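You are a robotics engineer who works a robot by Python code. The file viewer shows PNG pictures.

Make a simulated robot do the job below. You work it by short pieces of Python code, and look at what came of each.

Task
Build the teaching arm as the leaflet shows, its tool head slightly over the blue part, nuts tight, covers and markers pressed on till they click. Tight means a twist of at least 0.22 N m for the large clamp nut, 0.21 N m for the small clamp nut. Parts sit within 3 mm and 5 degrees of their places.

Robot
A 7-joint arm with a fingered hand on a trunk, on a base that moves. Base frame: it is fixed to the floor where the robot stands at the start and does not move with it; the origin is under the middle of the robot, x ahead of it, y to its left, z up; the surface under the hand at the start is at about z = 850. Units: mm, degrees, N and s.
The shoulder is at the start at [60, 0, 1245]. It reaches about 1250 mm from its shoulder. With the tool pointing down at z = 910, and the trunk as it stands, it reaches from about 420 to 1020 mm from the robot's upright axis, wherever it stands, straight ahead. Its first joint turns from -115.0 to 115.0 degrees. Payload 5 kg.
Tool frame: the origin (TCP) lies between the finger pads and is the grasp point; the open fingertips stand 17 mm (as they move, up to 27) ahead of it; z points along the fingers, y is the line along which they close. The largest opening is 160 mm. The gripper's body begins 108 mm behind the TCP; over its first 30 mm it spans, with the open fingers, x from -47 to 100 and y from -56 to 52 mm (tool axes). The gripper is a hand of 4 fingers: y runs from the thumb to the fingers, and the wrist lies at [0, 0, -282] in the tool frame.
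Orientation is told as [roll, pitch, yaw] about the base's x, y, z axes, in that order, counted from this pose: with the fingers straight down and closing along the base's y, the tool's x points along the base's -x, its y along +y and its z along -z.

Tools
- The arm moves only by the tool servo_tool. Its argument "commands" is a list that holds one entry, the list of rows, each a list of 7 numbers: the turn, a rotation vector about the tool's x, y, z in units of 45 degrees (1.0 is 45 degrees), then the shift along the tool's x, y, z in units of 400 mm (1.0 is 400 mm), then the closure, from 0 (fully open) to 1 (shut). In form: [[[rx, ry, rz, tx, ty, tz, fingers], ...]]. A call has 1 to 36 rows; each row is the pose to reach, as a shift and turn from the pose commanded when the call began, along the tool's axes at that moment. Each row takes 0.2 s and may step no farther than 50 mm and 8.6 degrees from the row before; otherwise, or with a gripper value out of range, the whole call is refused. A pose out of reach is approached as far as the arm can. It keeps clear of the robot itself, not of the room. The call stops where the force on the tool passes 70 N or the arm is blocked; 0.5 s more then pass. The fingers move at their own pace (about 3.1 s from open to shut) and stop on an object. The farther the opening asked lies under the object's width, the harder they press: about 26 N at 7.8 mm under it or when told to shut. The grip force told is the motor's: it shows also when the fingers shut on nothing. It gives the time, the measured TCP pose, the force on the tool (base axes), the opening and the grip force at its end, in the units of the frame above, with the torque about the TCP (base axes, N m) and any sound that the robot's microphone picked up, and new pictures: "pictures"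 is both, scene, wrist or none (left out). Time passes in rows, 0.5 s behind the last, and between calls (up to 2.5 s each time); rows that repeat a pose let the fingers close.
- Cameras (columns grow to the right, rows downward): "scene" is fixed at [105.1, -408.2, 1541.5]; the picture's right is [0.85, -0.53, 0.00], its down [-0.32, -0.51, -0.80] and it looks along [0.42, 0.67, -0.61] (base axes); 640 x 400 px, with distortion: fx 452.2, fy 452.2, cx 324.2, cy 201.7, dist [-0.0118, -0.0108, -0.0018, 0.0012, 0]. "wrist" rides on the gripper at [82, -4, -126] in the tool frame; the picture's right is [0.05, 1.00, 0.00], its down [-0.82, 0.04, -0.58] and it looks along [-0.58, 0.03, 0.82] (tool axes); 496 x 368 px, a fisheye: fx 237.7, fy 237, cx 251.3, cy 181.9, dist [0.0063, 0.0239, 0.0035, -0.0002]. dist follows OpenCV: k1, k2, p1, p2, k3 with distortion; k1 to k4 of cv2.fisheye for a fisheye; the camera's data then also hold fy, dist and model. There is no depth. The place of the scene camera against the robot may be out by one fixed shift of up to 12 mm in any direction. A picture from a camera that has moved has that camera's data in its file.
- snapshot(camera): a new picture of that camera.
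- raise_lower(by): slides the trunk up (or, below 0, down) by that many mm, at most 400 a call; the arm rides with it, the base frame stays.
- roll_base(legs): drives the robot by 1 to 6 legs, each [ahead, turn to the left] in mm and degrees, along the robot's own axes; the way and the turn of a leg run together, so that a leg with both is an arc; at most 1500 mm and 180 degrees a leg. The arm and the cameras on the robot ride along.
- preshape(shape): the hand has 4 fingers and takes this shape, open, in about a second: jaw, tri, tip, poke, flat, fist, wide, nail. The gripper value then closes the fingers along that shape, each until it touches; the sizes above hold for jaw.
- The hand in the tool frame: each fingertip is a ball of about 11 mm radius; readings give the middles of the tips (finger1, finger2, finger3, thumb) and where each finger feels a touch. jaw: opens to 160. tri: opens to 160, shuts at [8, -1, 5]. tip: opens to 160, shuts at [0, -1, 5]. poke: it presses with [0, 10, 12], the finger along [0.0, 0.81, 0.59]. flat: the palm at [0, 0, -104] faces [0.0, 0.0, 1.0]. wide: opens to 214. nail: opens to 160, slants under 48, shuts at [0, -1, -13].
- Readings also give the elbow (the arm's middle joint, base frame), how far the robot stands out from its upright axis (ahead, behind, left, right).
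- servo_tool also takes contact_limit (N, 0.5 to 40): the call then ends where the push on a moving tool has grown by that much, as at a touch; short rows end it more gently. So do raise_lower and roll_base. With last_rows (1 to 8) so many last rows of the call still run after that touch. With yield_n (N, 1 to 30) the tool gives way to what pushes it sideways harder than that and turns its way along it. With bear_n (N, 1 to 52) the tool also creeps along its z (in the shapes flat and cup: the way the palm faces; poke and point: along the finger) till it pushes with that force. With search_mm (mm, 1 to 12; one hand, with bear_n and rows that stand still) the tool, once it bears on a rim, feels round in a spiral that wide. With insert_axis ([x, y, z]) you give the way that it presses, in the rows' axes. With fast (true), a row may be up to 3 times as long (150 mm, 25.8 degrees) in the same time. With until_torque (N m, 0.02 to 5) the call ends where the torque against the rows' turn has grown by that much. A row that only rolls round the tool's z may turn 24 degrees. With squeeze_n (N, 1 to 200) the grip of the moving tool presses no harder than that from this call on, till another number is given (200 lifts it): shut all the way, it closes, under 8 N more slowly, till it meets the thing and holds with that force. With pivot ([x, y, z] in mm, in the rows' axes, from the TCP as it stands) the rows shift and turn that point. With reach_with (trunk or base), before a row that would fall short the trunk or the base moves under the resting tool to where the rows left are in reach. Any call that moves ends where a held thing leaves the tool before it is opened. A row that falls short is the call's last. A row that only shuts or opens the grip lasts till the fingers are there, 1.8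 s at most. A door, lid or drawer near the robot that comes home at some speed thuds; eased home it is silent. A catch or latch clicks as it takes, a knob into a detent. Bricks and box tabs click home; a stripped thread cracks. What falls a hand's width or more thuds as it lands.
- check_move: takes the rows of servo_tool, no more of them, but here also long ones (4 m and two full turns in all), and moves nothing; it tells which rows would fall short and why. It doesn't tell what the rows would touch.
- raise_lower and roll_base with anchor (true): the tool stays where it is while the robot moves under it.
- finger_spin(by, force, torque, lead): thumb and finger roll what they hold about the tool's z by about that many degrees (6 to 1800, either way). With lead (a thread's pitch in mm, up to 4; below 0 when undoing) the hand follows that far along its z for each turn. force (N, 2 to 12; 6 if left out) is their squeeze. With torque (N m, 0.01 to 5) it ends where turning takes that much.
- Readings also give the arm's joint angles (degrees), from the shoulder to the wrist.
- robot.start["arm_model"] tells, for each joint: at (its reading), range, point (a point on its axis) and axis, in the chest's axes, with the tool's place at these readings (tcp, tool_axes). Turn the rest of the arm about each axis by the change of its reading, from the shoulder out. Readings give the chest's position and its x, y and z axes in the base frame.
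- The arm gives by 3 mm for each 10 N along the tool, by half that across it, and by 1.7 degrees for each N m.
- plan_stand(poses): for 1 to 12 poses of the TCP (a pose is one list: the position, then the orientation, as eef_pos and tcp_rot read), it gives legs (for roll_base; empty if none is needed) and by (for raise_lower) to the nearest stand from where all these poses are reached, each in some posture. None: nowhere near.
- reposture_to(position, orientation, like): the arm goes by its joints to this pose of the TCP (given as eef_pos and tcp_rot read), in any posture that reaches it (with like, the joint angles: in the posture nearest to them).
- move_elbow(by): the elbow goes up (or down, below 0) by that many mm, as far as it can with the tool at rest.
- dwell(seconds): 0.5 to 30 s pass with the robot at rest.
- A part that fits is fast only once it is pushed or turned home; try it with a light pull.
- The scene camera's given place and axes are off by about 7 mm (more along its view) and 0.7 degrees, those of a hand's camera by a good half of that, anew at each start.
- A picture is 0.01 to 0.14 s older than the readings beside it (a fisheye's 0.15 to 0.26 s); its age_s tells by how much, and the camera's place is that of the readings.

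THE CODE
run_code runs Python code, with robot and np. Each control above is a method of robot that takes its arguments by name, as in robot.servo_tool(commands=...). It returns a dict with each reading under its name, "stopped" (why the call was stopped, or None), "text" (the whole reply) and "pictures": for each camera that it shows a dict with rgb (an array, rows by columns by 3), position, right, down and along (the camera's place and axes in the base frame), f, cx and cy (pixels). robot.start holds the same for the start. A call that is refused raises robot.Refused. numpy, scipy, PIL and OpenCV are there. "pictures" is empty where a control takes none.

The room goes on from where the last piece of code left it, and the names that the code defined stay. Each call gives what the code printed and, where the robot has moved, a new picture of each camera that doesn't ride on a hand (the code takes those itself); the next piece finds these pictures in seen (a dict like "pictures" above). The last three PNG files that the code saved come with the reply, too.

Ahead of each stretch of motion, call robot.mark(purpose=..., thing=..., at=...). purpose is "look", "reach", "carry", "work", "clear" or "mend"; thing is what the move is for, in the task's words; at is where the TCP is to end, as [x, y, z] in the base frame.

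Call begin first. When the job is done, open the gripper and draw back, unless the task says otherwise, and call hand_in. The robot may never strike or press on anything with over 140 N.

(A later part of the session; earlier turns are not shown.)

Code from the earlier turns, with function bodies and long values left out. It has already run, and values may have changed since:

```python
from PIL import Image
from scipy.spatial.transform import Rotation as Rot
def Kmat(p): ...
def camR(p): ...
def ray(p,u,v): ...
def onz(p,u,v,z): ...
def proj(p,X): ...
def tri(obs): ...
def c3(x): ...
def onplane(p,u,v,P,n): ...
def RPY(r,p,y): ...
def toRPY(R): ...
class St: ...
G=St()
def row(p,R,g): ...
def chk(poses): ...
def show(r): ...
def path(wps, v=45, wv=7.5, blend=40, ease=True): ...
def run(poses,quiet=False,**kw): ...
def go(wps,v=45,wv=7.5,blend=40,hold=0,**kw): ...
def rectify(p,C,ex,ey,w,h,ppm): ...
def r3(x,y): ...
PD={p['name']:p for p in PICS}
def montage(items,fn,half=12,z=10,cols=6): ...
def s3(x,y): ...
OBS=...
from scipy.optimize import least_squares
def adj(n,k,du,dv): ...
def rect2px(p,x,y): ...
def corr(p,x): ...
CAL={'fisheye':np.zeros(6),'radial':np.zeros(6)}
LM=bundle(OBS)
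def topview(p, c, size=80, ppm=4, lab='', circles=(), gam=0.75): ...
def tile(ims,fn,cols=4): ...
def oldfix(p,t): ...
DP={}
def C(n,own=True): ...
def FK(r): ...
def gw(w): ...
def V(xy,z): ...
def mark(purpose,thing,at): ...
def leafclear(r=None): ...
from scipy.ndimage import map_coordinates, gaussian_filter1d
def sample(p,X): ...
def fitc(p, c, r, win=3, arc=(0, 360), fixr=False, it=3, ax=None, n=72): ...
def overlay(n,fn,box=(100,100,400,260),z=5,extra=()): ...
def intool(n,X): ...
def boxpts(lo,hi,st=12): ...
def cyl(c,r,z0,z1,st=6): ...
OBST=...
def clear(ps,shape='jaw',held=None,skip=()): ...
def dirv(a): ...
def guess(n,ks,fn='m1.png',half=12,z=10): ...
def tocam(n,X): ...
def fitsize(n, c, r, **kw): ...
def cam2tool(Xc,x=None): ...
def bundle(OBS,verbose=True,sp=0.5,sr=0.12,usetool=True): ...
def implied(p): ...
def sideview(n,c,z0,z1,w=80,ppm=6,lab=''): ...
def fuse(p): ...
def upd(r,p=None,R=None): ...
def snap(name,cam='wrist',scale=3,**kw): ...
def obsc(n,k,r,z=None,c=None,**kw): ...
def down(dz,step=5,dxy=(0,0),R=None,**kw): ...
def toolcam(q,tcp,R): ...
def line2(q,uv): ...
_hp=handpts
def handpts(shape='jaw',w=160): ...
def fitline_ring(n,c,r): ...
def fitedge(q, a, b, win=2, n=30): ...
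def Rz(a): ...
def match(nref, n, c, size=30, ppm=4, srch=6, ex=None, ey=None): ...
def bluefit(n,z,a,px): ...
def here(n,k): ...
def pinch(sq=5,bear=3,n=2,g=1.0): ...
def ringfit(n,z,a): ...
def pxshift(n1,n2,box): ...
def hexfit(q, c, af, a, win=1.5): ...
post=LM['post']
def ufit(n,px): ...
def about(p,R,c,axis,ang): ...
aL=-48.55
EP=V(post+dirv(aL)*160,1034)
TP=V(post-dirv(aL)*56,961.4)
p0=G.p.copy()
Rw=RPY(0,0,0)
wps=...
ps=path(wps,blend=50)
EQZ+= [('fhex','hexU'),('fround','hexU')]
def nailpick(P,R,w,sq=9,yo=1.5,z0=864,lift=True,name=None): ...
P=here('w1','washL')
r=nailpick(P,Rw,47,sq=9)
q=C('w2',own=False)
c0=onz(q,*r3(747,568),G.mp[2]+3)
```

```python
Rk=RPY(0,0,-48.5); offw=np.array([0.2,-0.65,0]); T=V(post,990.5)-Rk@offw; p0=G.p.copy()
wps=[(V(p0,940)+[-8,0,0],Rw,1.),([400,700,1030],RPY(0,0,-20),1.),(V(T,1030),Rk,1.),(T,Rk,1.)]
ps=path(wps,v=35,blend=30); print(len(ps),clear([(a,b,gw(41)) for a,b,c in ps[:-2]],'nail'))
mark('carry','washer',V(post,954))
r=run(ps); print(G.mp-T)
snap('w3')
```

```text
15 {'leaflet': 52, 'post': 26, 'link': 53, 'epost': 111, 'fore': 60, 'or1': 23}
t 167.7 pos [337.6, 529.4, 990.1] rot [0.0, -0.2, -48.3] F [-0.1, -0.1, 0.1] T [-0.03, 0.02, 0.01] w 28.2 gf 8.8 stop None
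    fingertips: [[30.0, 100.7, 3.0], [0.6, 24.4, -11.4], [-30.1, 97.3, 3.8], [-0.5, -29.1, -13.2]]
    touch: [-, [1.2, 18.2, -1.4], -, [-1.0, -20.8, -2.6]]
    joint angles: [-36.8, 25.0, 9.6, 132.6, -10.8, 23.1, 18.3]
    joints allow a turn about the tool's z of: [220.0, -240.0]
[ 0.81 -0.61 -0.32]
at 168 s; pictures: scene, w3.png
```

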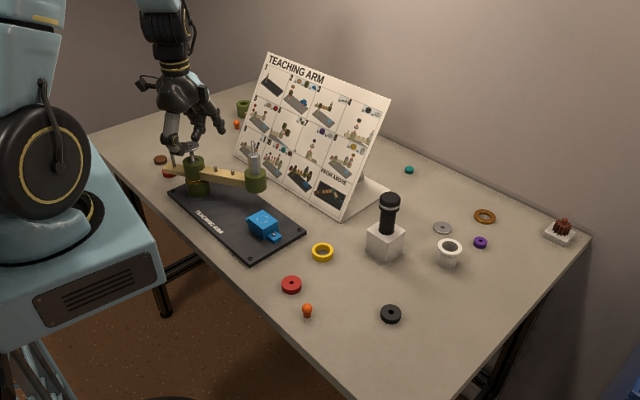

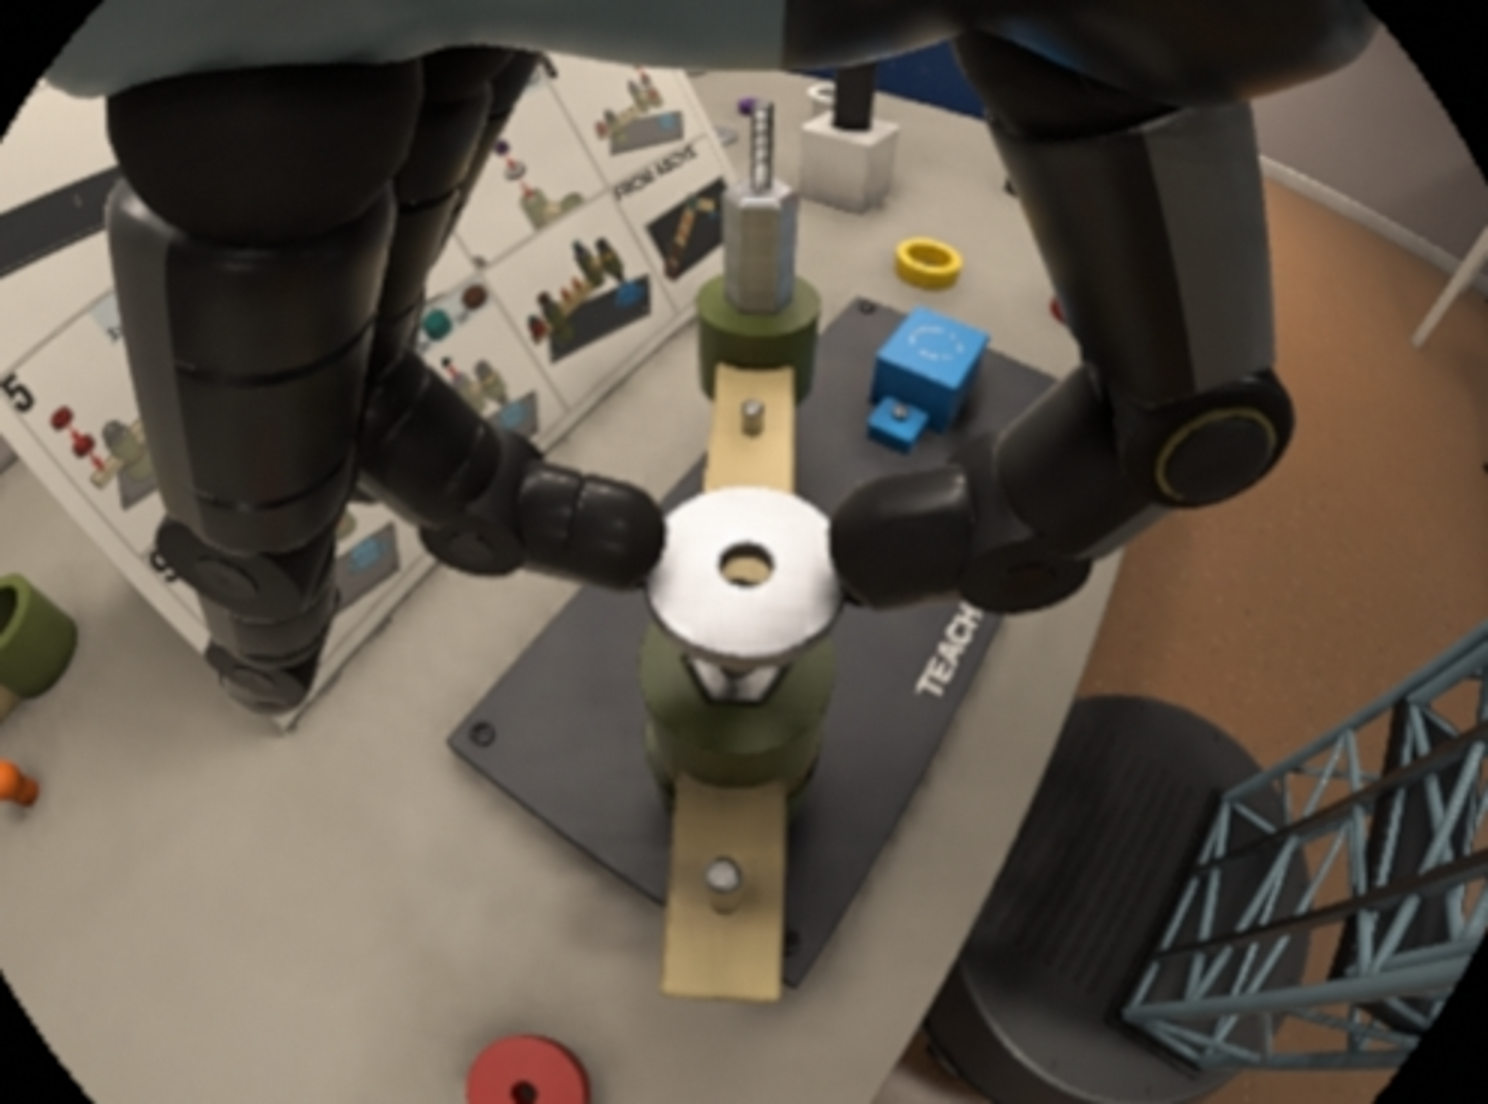

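```python
OBS['w3']={'sc2':r3(482,735),'sc3':r3(867,306),'pin1':r3(900,410)}
print(obsc('w3','yellow',15.7,win=2.5,arc=(-150,30)))
LM.update(bundle(OBS,verbose=['post'],sp=0.4,sr=0.05)); print(DP['w3'])
def heldcircle(n,px,r,z,arcs,**kw):
    q=C(n); a=toRPY(PD[n]['R'])[2]; return fitsize(n,onz(q,*px,PD[n]['tcp'][2]+z),r,arc=[(a+x,a+y) for x,y in arcs],**kw)
q=C('w3'); a=-48.4
c=heldcircle('w3',r3(746,566),20.5,3.5,[(-55,55),(115,245)],win=1.5); print(c,intool('w3',c))
print(fitc(q,c,5.5,win=1),fitc(C('w1'),LM['washL'],20.5,win=1.5),fitc(C('w1'),LM['washL'],5.5,win=1))
hb=fitc(q,V(post,953),24.7,arc=(a+75,a+285),win=2); print('hub',hb,'post',LM['post'])
overlay('w3','o1.png',box=(195,95,300,215),z=10,extra=[(c,20.5),(c,5.5),(LM['post'],4.1),(V(LM['post'],953),24.7)])
```

```text
(array([487.5 , 187.76, 866.65]), 15.71, 0.46)
cost 91.47848450615874 wrist [ 1.37 -2.63  2.52 -0.06 -0.01 -0.21] [0.25 0.73 0.87 0.05 0.03 0.03]
scene [ 8.32  5.45  3.36 -0.09  0.15 -0.76] [1.29 1.55 1.18 0.07 0.06 0.06]
old [-0.43  0.74  0.01] [0.51 0.64 0.04]
tool [array([  1.6 ,   4.34, -10.15])]
post [335.92 529.97 984.69] [0.29 0.28 1.12] {'S1': 0.3, 'B1': 0.3, 'B2': 0.5, 'p1': 0.1, 'p2': 0.2, 'p3': 0.2, 'r17': 0.3}
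[-0.27  0.35  0.04 -0.02 -0.03  0.02]
[335.44 529.48 996.34] [ 1.05 -1.08 -6.05]
(array([335.32, 529.6 , 996.34]), 5.4, 0.09) (array([490.  , 807.5 , 855.94]), 20.62, 0.17) (array([490.14, 807.57, 855.94]), 5.36, 0.1)
hub (array([336.47, 529.94, 953.  ]), 24.66, 0.25) post [335.92 529.97 984.69]
at 168 s; pictures: o1.png
```

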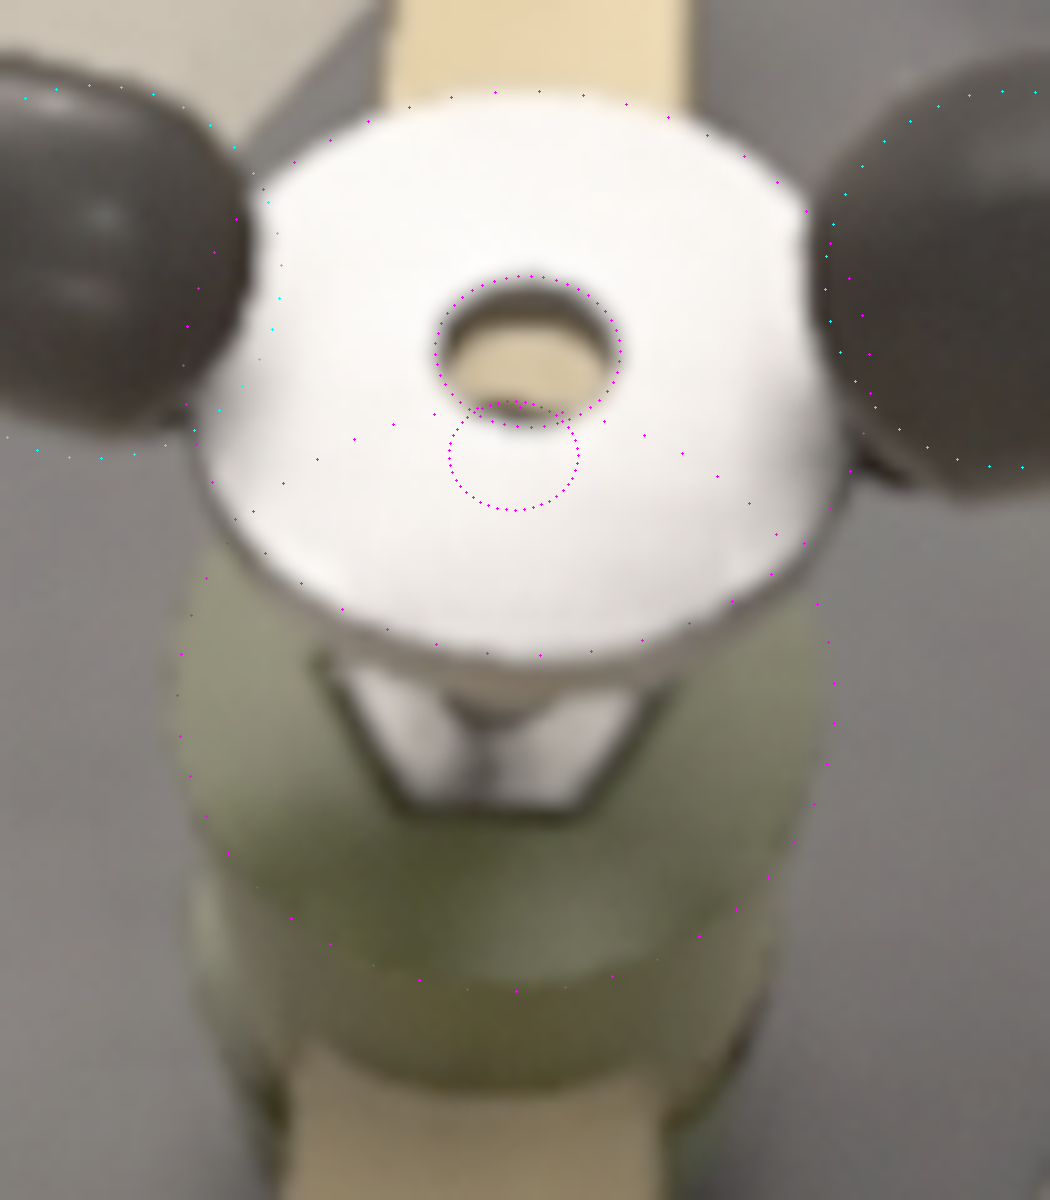

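```python
p0=G.p.copy(); dxy=np.array([0.3,0.8,0])
ps=[(p0+dxy-[0,0,z],G.R,1.) for z in (1,3,5,7,9,11,14,18,22,26,30,34,37,39.5,42)]
r=run(ps,contact_limit=3); print(G.mp)
snap('w4')
```

```text
t 171.1 pos [337.6, 530.2, 955.3] rot [0.0, -0.2, -48.3] F [0.2, -0.2, 0.6] T [0.03, -0.01, 0.03] w 28.9 gf 8.9 stop stopped in row 15: the force on the tool changed by as much as was asked; the commanded pose now lies on the row's line, as far along as the tool got
    fingertips: [[30.0, 100.7, 3.0], [0.2, 23.8, -12.3], [-30.1, 97.3, 3.8], [-0.5, -29.1, -13.2]]
    touch: [-, [0.4, 17.6, -3.0], -, [0.1, -20.6, -2.0]]
    joint angles: [-38.6, 29.4, 7.5, 132.6, -12.3, 18.6, 19.8]
    joints allow a turn about the tool's z of: [230.0, -240.0]
    stopped in row 15: the force on the tool changed by as much as was asked; the commanded pose now lies on the row's line, as far along as the tool got
[337.79 529.92 954.49]
at 171 s; pictures: scene, w4.png
```

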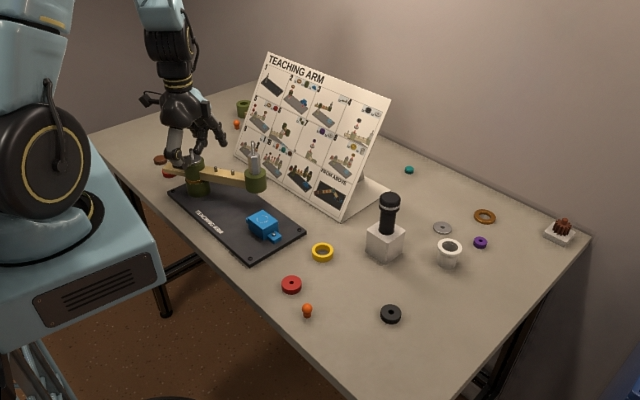

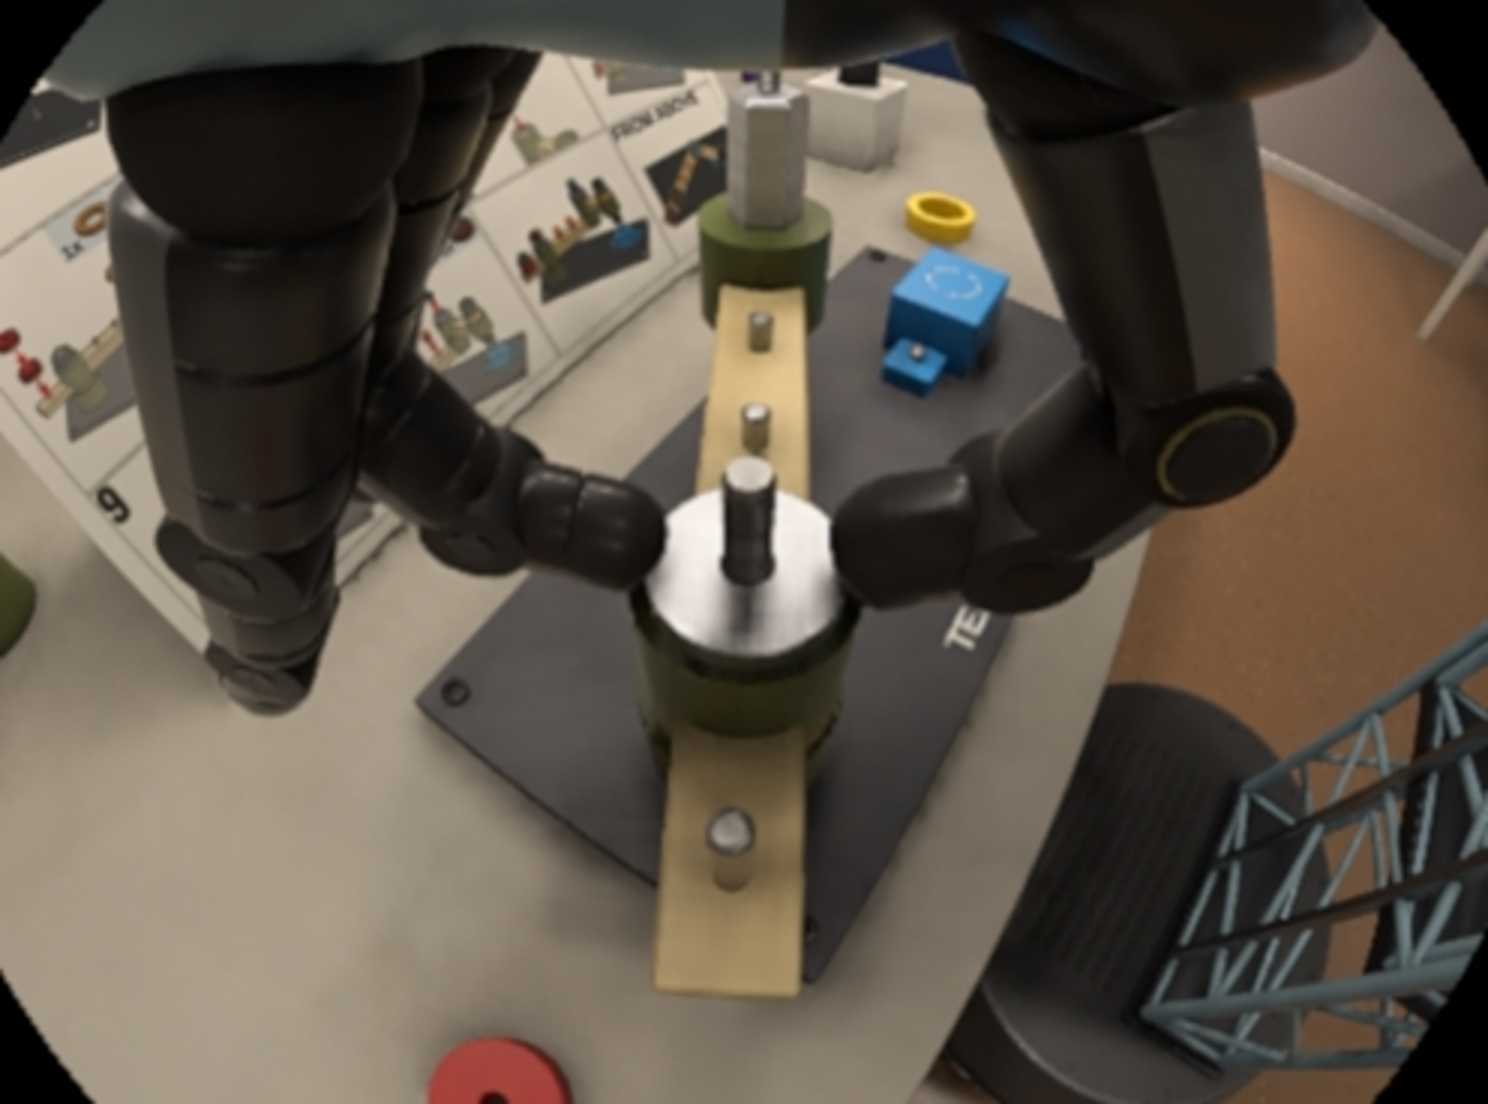

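```python
OBST['tool']=np.r_[cyl(LM['tool'],20,900,998),boxpts([-31,-31,0],[31,31,66],8)@Rz(11).T+V(LM['tool'],851)]
OBST['or2']=cyl(LM['or2'],10,851,881); OBST['yellow']=cyl(LM['yellow'],23,851,867); OBST['red2']=cyl(LM['red2'],20,851,865)
def handpts(shape='jaw',w=160):
    if shape!='nail': return np.r_[_hp(shape,w),boxpts([-72,-15,-165],[-50,15,-125])]
    zt=1 if w<50 else 17
    return np.concatenate([boxpts([-50,-56,-167],[50,56,-104]),boxpts([50,-28,-150],[100,22,-102]),cyl((0,0),52,-167,-330,14),boxpts([-72,-15,-165],[-50,15,-125]),
      boxpts([-16,-max(w/2+24,92),-104],[16,-50,-18]),boxpts([-15,-w/2-52,-28],[15,-w/2,zt],8),boxpts([-43,40,-104],[43,100,-30]),boxpts([-13,w/2,-28],[13,w/2+52,zt],8),boxpts([-42,85,-40],[42,136,0])])
p0=G.p.copy(); P=LM['nut']; Rn=RPY(0,0,-85)
mark('clear','washer',V(p0,1030))
run([(p0,G.R,gw(46))],quiet=True)
wps=[(V(p0,1075),Rk,gw(47)),([400,300,1085],RPY(0,0,-62),gw(47)),([480,40,1010],Rn,gw(47)),(V(P,950),Rn,gw(47)),(V(P,880),Rn,gw(47))]
ps=path(wps,blend=50); print(len(ps),clear(ps[2:],'nail'),clear([(V(P,850),Rn,gw(47))],'nail'))
mark('reach','large clamp nut',V(P,851))
r=run(ps); print(G.mp-wps[-1][0])
snap('n1')
t=rectify(C('p3'),V(post,970),dirv(-70),[0,0,-1],24,40,20); Image.fromarray((255*(t/255.)**0.5).astype(np.uint8)).save('t1.png')
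```

```text
19 {'leaflet': 100, 'post': 79, 'tool': 18, 'white': 28, 'link': 115, 'epost': 46, 'or2': 77} {'tool': 61, 'white': 28, 'or2': 75, 'yellow': 120}
t 176.9 pos [510.8, -19.4, 877.5] rot [0.0, 0.0, -85.0] F [0.0, -0.5, -0.9] T [0.01, 0.0, 0.01] w 48.8 gf 0.0 stop None
    fingertips: [[29.1, 125.4, -14.9], [0.7, 34.1, -11.4], [-29.7, 124.5, -14.3], [-0.2, -36.2, -13.8]]
    joint angles: [24.4, 40.7, -2.8, 125.0, 7.4, 14.5, -34.1]
    joints allow a turn about the tool's z of: [260.0, -210.0]
[ 0.36  0.07 -2.22]
at 177 s; pictures: scene, n1.png, t1.png
```

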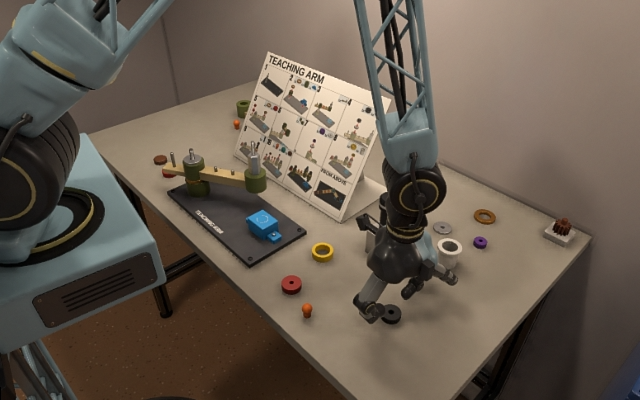

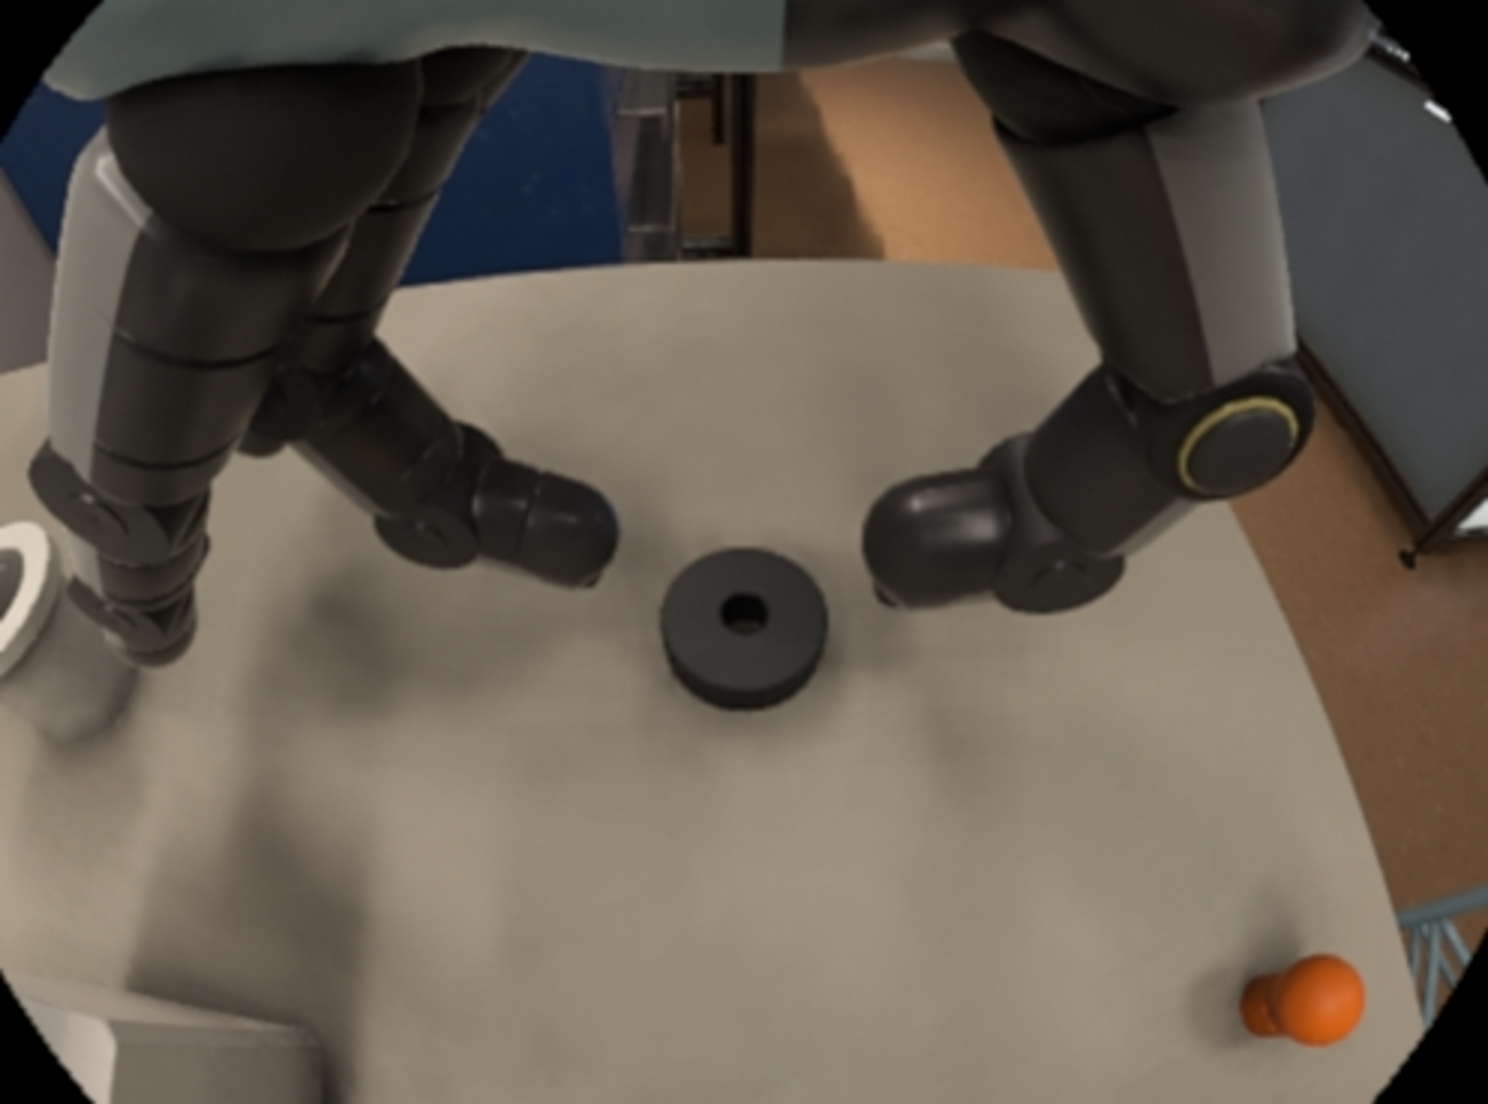

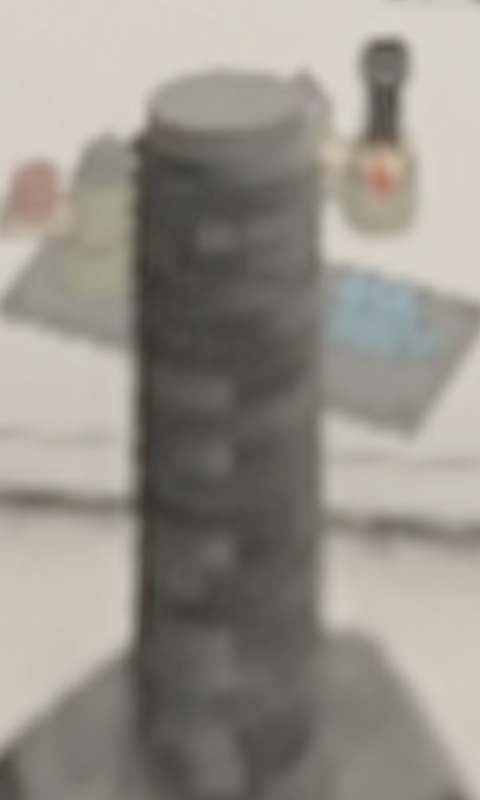

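```python
print(obsc('n1','nut',19,win=2,arc=(-185,15)),fitc(C('n1'),LM['nut'],5.2,win=1))
P=here('n1','nut')
r=nailpick(P,Rn,46,sq=9,z0=860)
snap('n2')
```

```text
(array([510.41, -18.4 , 863.3 ]), 18.76, 0.03) (array([510.46, -18.92, 863.3 ]), 5.32, 0.11)
touch [512.13 -18.51 848.65] True
t 180.8 pos [511.9, -17.4, 848.2] rot [0.2, -0.1, -84.9] F [0.4, 0.3, 2.6] T [0.05, -0.07, -0.01] w 47.9 gf 0.1 stop None
    mean force: [0.77, 0.8, 3.22]
    fingertips: [[29.3, 123.3, -14.7], [0.6, 34.6, -12.3], [-29.7, 124.5, -14.3], [-0.2, -36.2, -13.8]]
    touch: [-, [-0.3, 27.4, -1.4], -, -]
    joint angles: [25.0, 44.1, -2.0, 124.5, 7.5, 11.3, -34.2]
    joints allow a turn about the tool's z of: [260.0, -210.0]
t 183.1 pos [513.3, -17.9, 850.6] rot [1.4, -0.1, -84.8] F [2.8, 1.3, 5.5] T [0.05, -0.73, 0.04] w 31.4 gf 8.9 stop None
    mean force: [3.6, 1.07, 5.19]
    fingertips: [[30.3, 113.9, -5.4], [-0.4, 26.1, -11.4], [-30.0, 112.7, -6.1], [0.2, -30.1, -14.3]]
    touch: [[29.9, 114.8, 2.5], [-1.1, 18.8, -12.2], [-30.3, 113.1, 2.7], [-2.8, -19.7, -13.7]]
    joint angles: [25.9, 43.9, -1.1, 124.9, 7.6, 10.0, -34.7]
    joints allow a turn about the tool's z of: [260.0, -210.0]
t 185.6 pos [512.3, -18.0, 864.2] rot [-0.1, 0.2, -84.9] F [0.1, -0.5, -0.2] T [-0.01, 0.03, 0.01] w 31.7 gf 4.3 stop None
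    fingertips: [[30.0, 96.8, 3.7], [-0.4, 26.1, -11.4], [-30.3, 99.3, 3.8], [0.2, -30.1, -14.3]]
    touch: [-, [-1.6, 18.1, -12.1], -, [-3.4, -20.1, -14.0]]
    joint angles: [24.7, 42.3, -2.3, 124.6, 7.3, 13.3, -34.0]
    joints allow a turn about the tool's z of: [260.0, -210.0]
at 186 s; pictures: scene, n2.png
```

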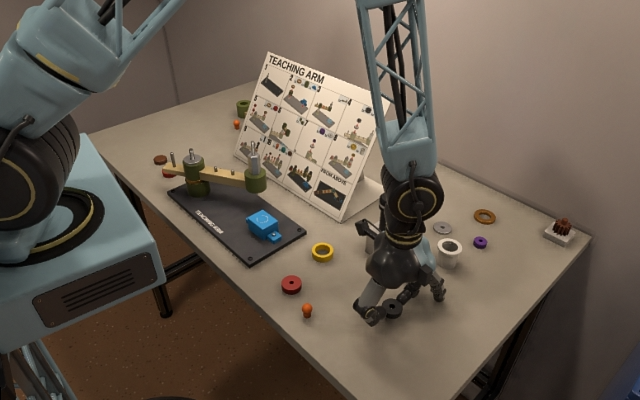

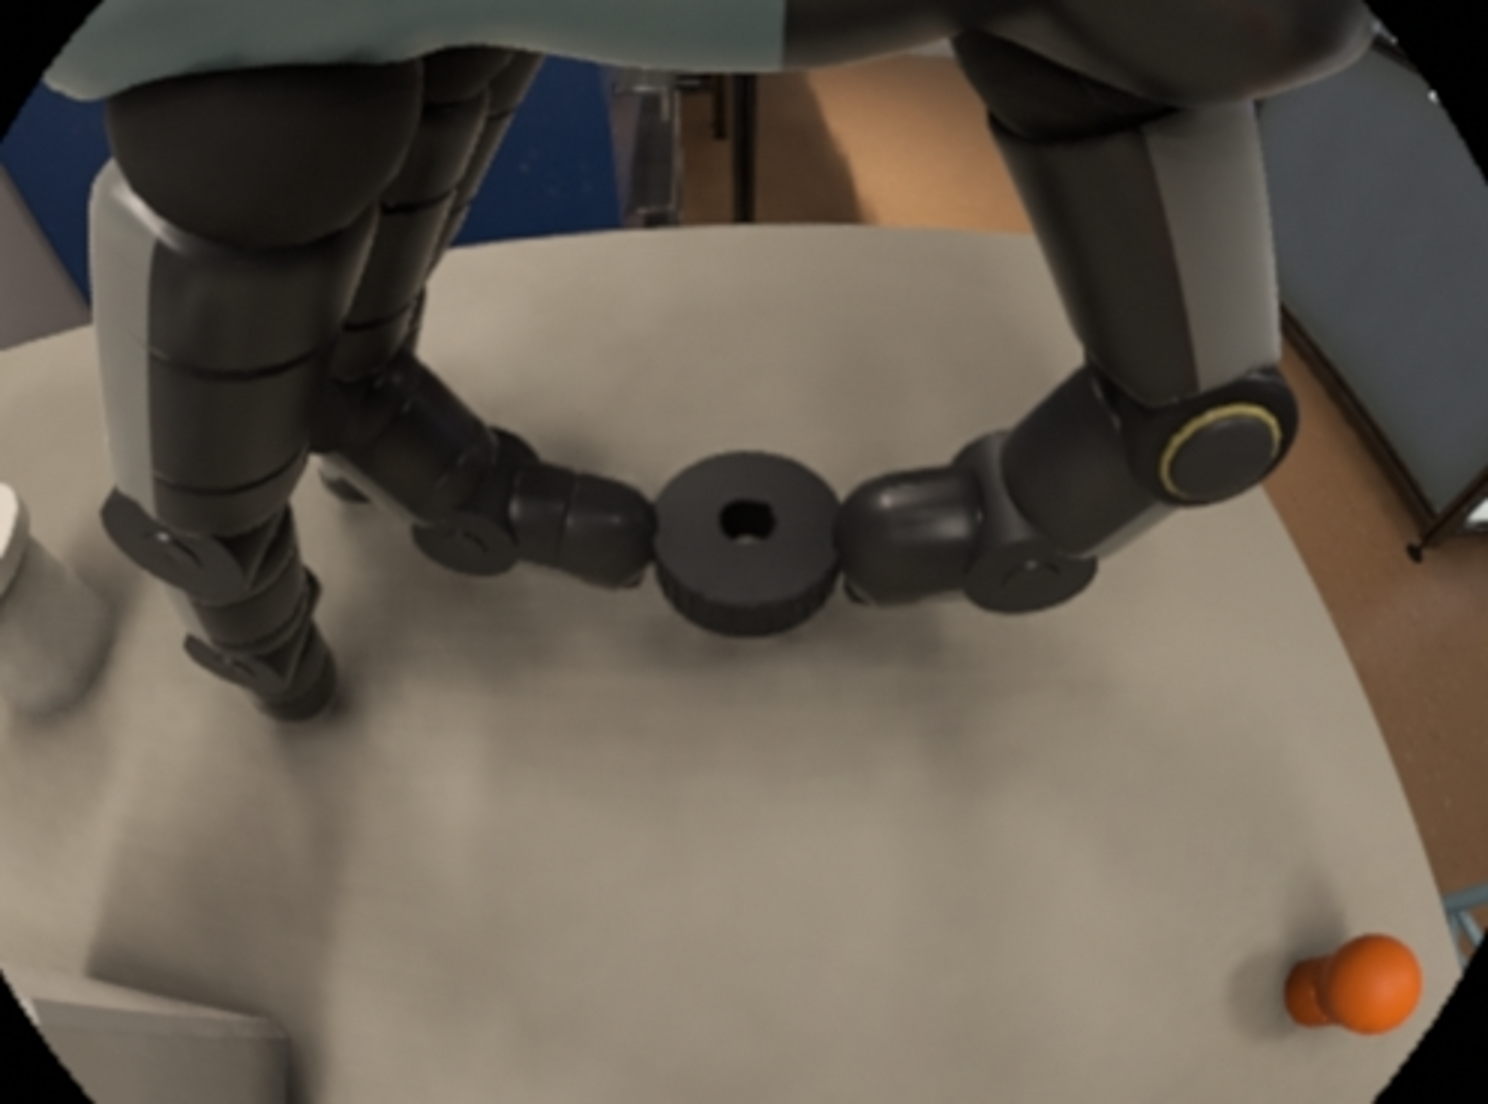

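```python
def edgepts(q,c,n_,r,arcs,a0,win=1.2,step=5):
    n_=np.array(n_,float); ex=dirv(a0)-n_*(dirv(a0)@n_); ex/=np.linalg.norm(ex); ey=np.cross(n_,ex)
    an=np.radians(np.concatenate([np.arange(a,b,step) for a,b in arcs])); U=np.cos(an)[:,None]*ex+np.sin(an)[:,None]*ey; rr=r+np.arange(-win-.6,win+.61,.1)
    X=c+U[:,None]*rr[None,:,None]; I=np.sqrt(np.maximum(sample(q,X),0)); g=np.linalg.norm(gaussian_filter1d(I,2,axis=1,order=1,mode='nearest'),axis=2)[:,6:-6]; j=g.argmax(1)+6
    D=X[np.arange(len(j)),j]-q['position']; return D/np.linalg.norm(D,axis=1)[:,None]
def cylfit(n,c,circ,tilt=(0,0),prior=6,own=True,fixz=None):
    # circ: list of (depth below top, radius, arcs); arcs measured from the side away from the camera
    q=C(n,own); a0=toRPY(PD[n]['R'])[2]; x=np.r_[c,tilt]
    def nv(x): return Rot.from_rotvec(dirv(a0)*x[3]+dirv(a0+90)*x[4],degrees=True).apply([0,0,1.])
    for win in (2.0,1.2,0.8):
        Ds=[edgepts(q,x[:3]-nv(x)*h,nv(x),r_,arcs,a0,win) for h,r_,arcs in circ]
        def f(x):
            n_=nv(x); out=[x[3:]/prior*0.15]
            if fixz is not None: out.append([(x[2]-fixz)*3])
            for (h,r_,_),D in zip(circ,Ds):
                cc=x[:3]-n_*h; t=((cc-q['position'])@n_)/(D@n_); out.append(np.linalg.norm(q['position']+D*t[:,None]-cc,axis=1)-r_)
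            return np.concatenate(out)
        o=least_squares(f,x,loss='cauchy',f_scale=0.2); x=o.x
    return x[:3],x[3:],nv(x),round(float(np.median(np.abs(o.fun))),2)
NUT=[(0,18.76,[(-60,60),(120,240)]),(12,18.76,[(125,235)]),(0,5.3,[(-100,100)])]
print(cylfit('n1',LM['nut'],NUT))
f=cylfit('n2',onz(C('n2'),*r3(747,521),G.mp[2]+14),NUT); print(f,intool('n2',f[0]))
overlay('n2','o1.png',box=(195,135,300,225),z=10,extra=[(f[0],18.76),(f[0],5.3),(f[0]-f[2]*12,18.76)])
```

```text
(array([510.68, -20.78, 859.59]), array([ 0.02, -1.  ]), array([-0.  ,  0.02,  1.  ]), 0.1)
(array([511.66, -20.73, 878.21]), array([-0.74, -0.58]), array([0.01, 0.01, 1.  ]), 0.1) [ -2.96  -0.61 -13.68]
at 186 s; pictures: o1.png
```

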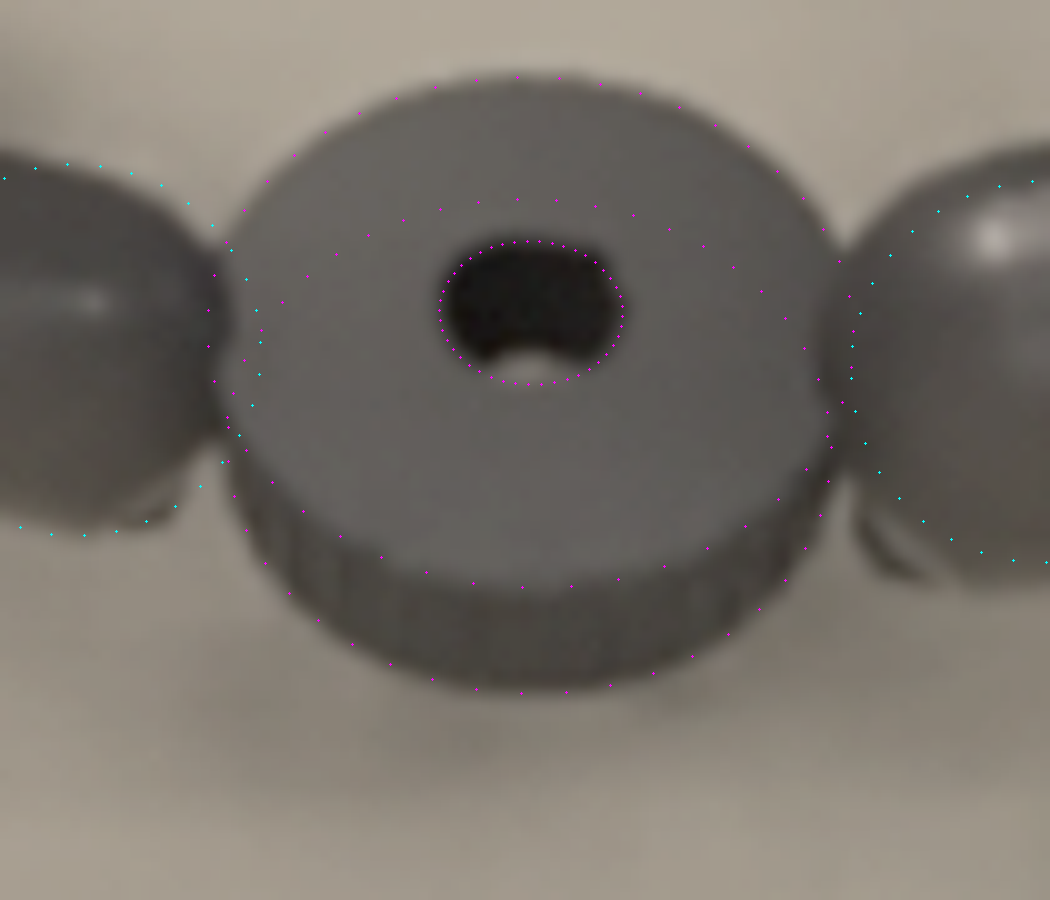

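```python
offn=np.array([-1.25,-0.6,0]); post=LM['post']; T=V(post,985.5)-Rk@offn; p0=G.p.copy()
wps=[(V(p0,930),Rn,1.),([450,60,1030],Rn,1.),([350,330,1085],RPY(0,0,-62),1.),(V(T,1050),Rk,1.),(T,Rk,1.)]
ps=path(wps,v=38,blend=35); print(len(ps),clear([(a,b,gw(38)) for a,b,c in ps[:-3]],'nail'))
mark('carry','large clamp nut',V(post,983))
r=run(ps); print(G.mp-T)
snap('n3')
```

```text
22 {'post': 67, 'tool': 16, 'white': 27, 'link': 106, 'epost': 38, 'or2': 77}
t 190.5 pos [336.8, 532.0, 985.9] rot [-0.1, 0.1, -48.7] F [-0.3, 0.4, 0.2] T [0.0, 0.01, 0.01] w 31.5 gf 3.8 stop None
    fingertips: [[29.8, 95.3, 4.0], [-0.3, 24.6, -12.9], [-31.0, 95.2, 4.0], [0.2, -30.1, -14.3]]
    touch: [-, [-0.6, 18.7, -12.6], -, [-2.7, -20.4, -14.2]]
    joint angles: [-34.5, 25.9, 12.2, 132.5, -13.2, 22.7, 21.1]
    joints allow a turn about the tool's z of: [220.0, -240.0]
[ 0.81  0.34 -0.03]
at 190 s; pictures: scene, n3.png
```

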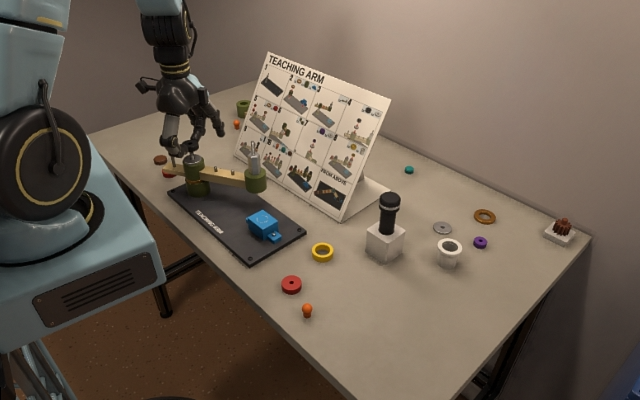

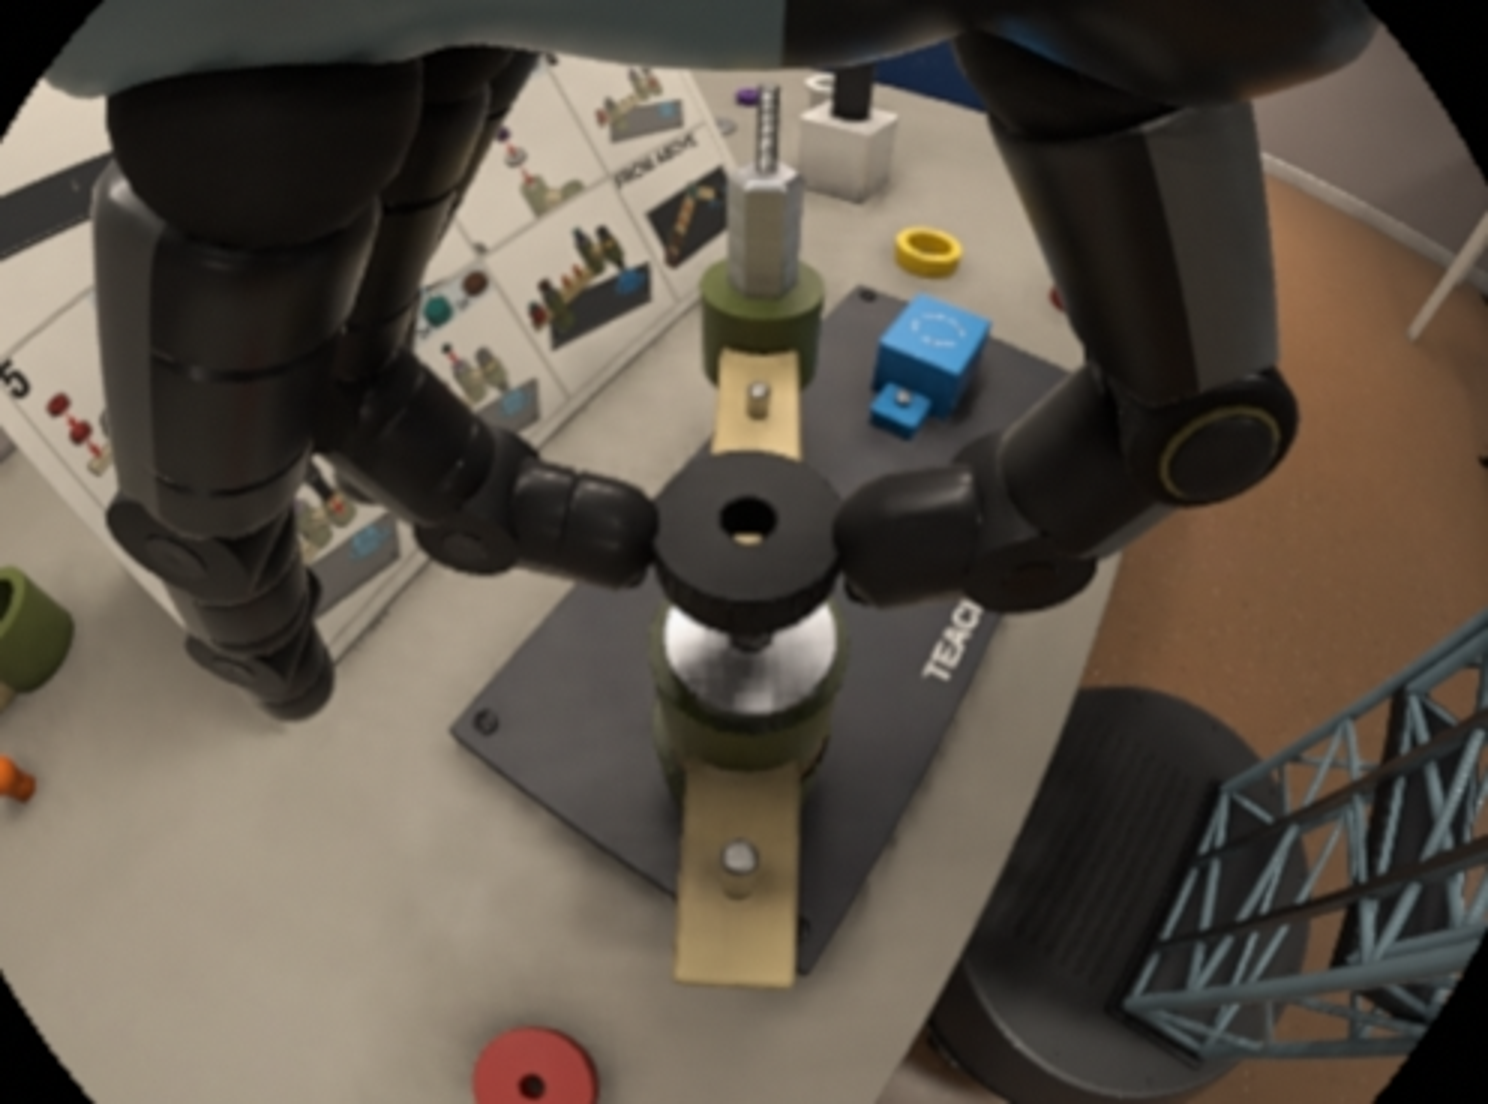

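```python
def locate(n,obs,sp=0.6,sr=0.06):
    ks=list(obs); X=np.array([LM[k] for k in ks]); uv=np.array([obs[k] for k in ks])
    f=lambda d:np.r_[d[:3]/sp,d[3:]/sr,(proj(corr(PD[n],CAL['fisheye']+d),X)-uv).ravel()/0.35]
    o=least_squares(f,np.zeros(6),loss='soft_l1',f_scale=2); DP[n]=o.x; print('DP',o.x,dict(zip(ks,np.round(np.linalg.norm(o.fun[6:].reshape(-1,2),axis=1)*0.35,1))))
locate('n3',{'sc2':r3(485,721),'sc3':r3(868,295),'pin1':r3(903,396),'red1':r3(532,1086)})
q=C('n3'); a=-48.6
NUTc=[(0,18.37,[(-60,60),(120,240)]),(12,18.37,[(125,235)]),(0,5.3,[(-100,100)])]
f=cylfit('n3',onz(q,*r3(748,518),G.mp[2]+16),NUTc); print(f,intool('n3',f[0]))
f=cylfit('n3',onz(q,*r3(748,518),G.mp[2]+16),NUTc,fixz=q['position'][2]-(C('n2')['position'][2]-880.5)); print(f,intool('n3',f[0]),f[0]-f[2]*12)
print('washer',fitc(q,V(post,958),20.5,arc=(a+90,a+270),win=2),'post',post, pxshift('n2','n3',(236,186,258,205)))
```

```text
DP [ 0.95  0.26 -1.23 -0.03  0.06 -0.04] {'sc2': np.float64(0.1), 'sc3': np.float64(0.5), 'pin1': np.float64(0.3), 'red1': np.float64(0.3)}
(array([ 337.35,  530.07, 1000.55]), array([ 0.05, -0.8 ]), array([-0.01,  0.01,  1.  ]), 0.14) [ -2.41   0.3  -15.54]
(array([ 337.36,  530.07, 1000.55]), array([-0.03, -0.82]), array([-0.01,  0.01,  1.  ]), 0.17) [ -2.41   0.31 -15.54] [337.47 529.94 988.55]
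washer (array([335.12, 530.27, 958.  ]), 20.48, 0.13) post [335.92 529.97 984.69] [-0.37  1.26]
at 190 s; pictures: none, as the robot has not moved
```

```python
p0=G.p.copy(); dxy=np.array([-1.7,0.1,0])
ps=[(p0+dxy-[0,0,z],G.R,1.) for z in [0.5,1.5]+list(np.arange(3,26,1.5))]
r=run(ps,contact_limit=2.5); print(G.mp-p0)
snap('n4')
```

```text
t 194.7 pos [335.4, 531.3, 963.3] rot [-0.1, 0.1, -48.7] F [-0.2, 0.5, 0.1] T [0.0, 0.02, 0.01] w 32.4 gf 3.6 stop stopped in row 18: the force on the tool changed by as much as was asked; the commanded pose now lies on the row's line, as far along as the tool got
    fingertips: [[29.7, 103.4, -0.5], [-0.2, 25.8, -12.7], [-29.8, 103.8, 0.2], [0.2, -30.1, -14.3]]
    touch: [-, [-1.3, 17.5, -12.3], -, [-3.2, -20.3, -13.9]]
    joint angles: [-36.0, 28.6, 10.6, 132.6, -14.3, 19.8, 22.3]
    joints allow a turn about the tool's z of: [230.0, -250.0]
    stopped in row 18: the force on the tool changed by as much as was asked; the commanded pose now lies on the row's line, as far along as the tool got
[ -0.1   -0.17 -22.41]
at 195 s; pictures: scene, n4.png
```

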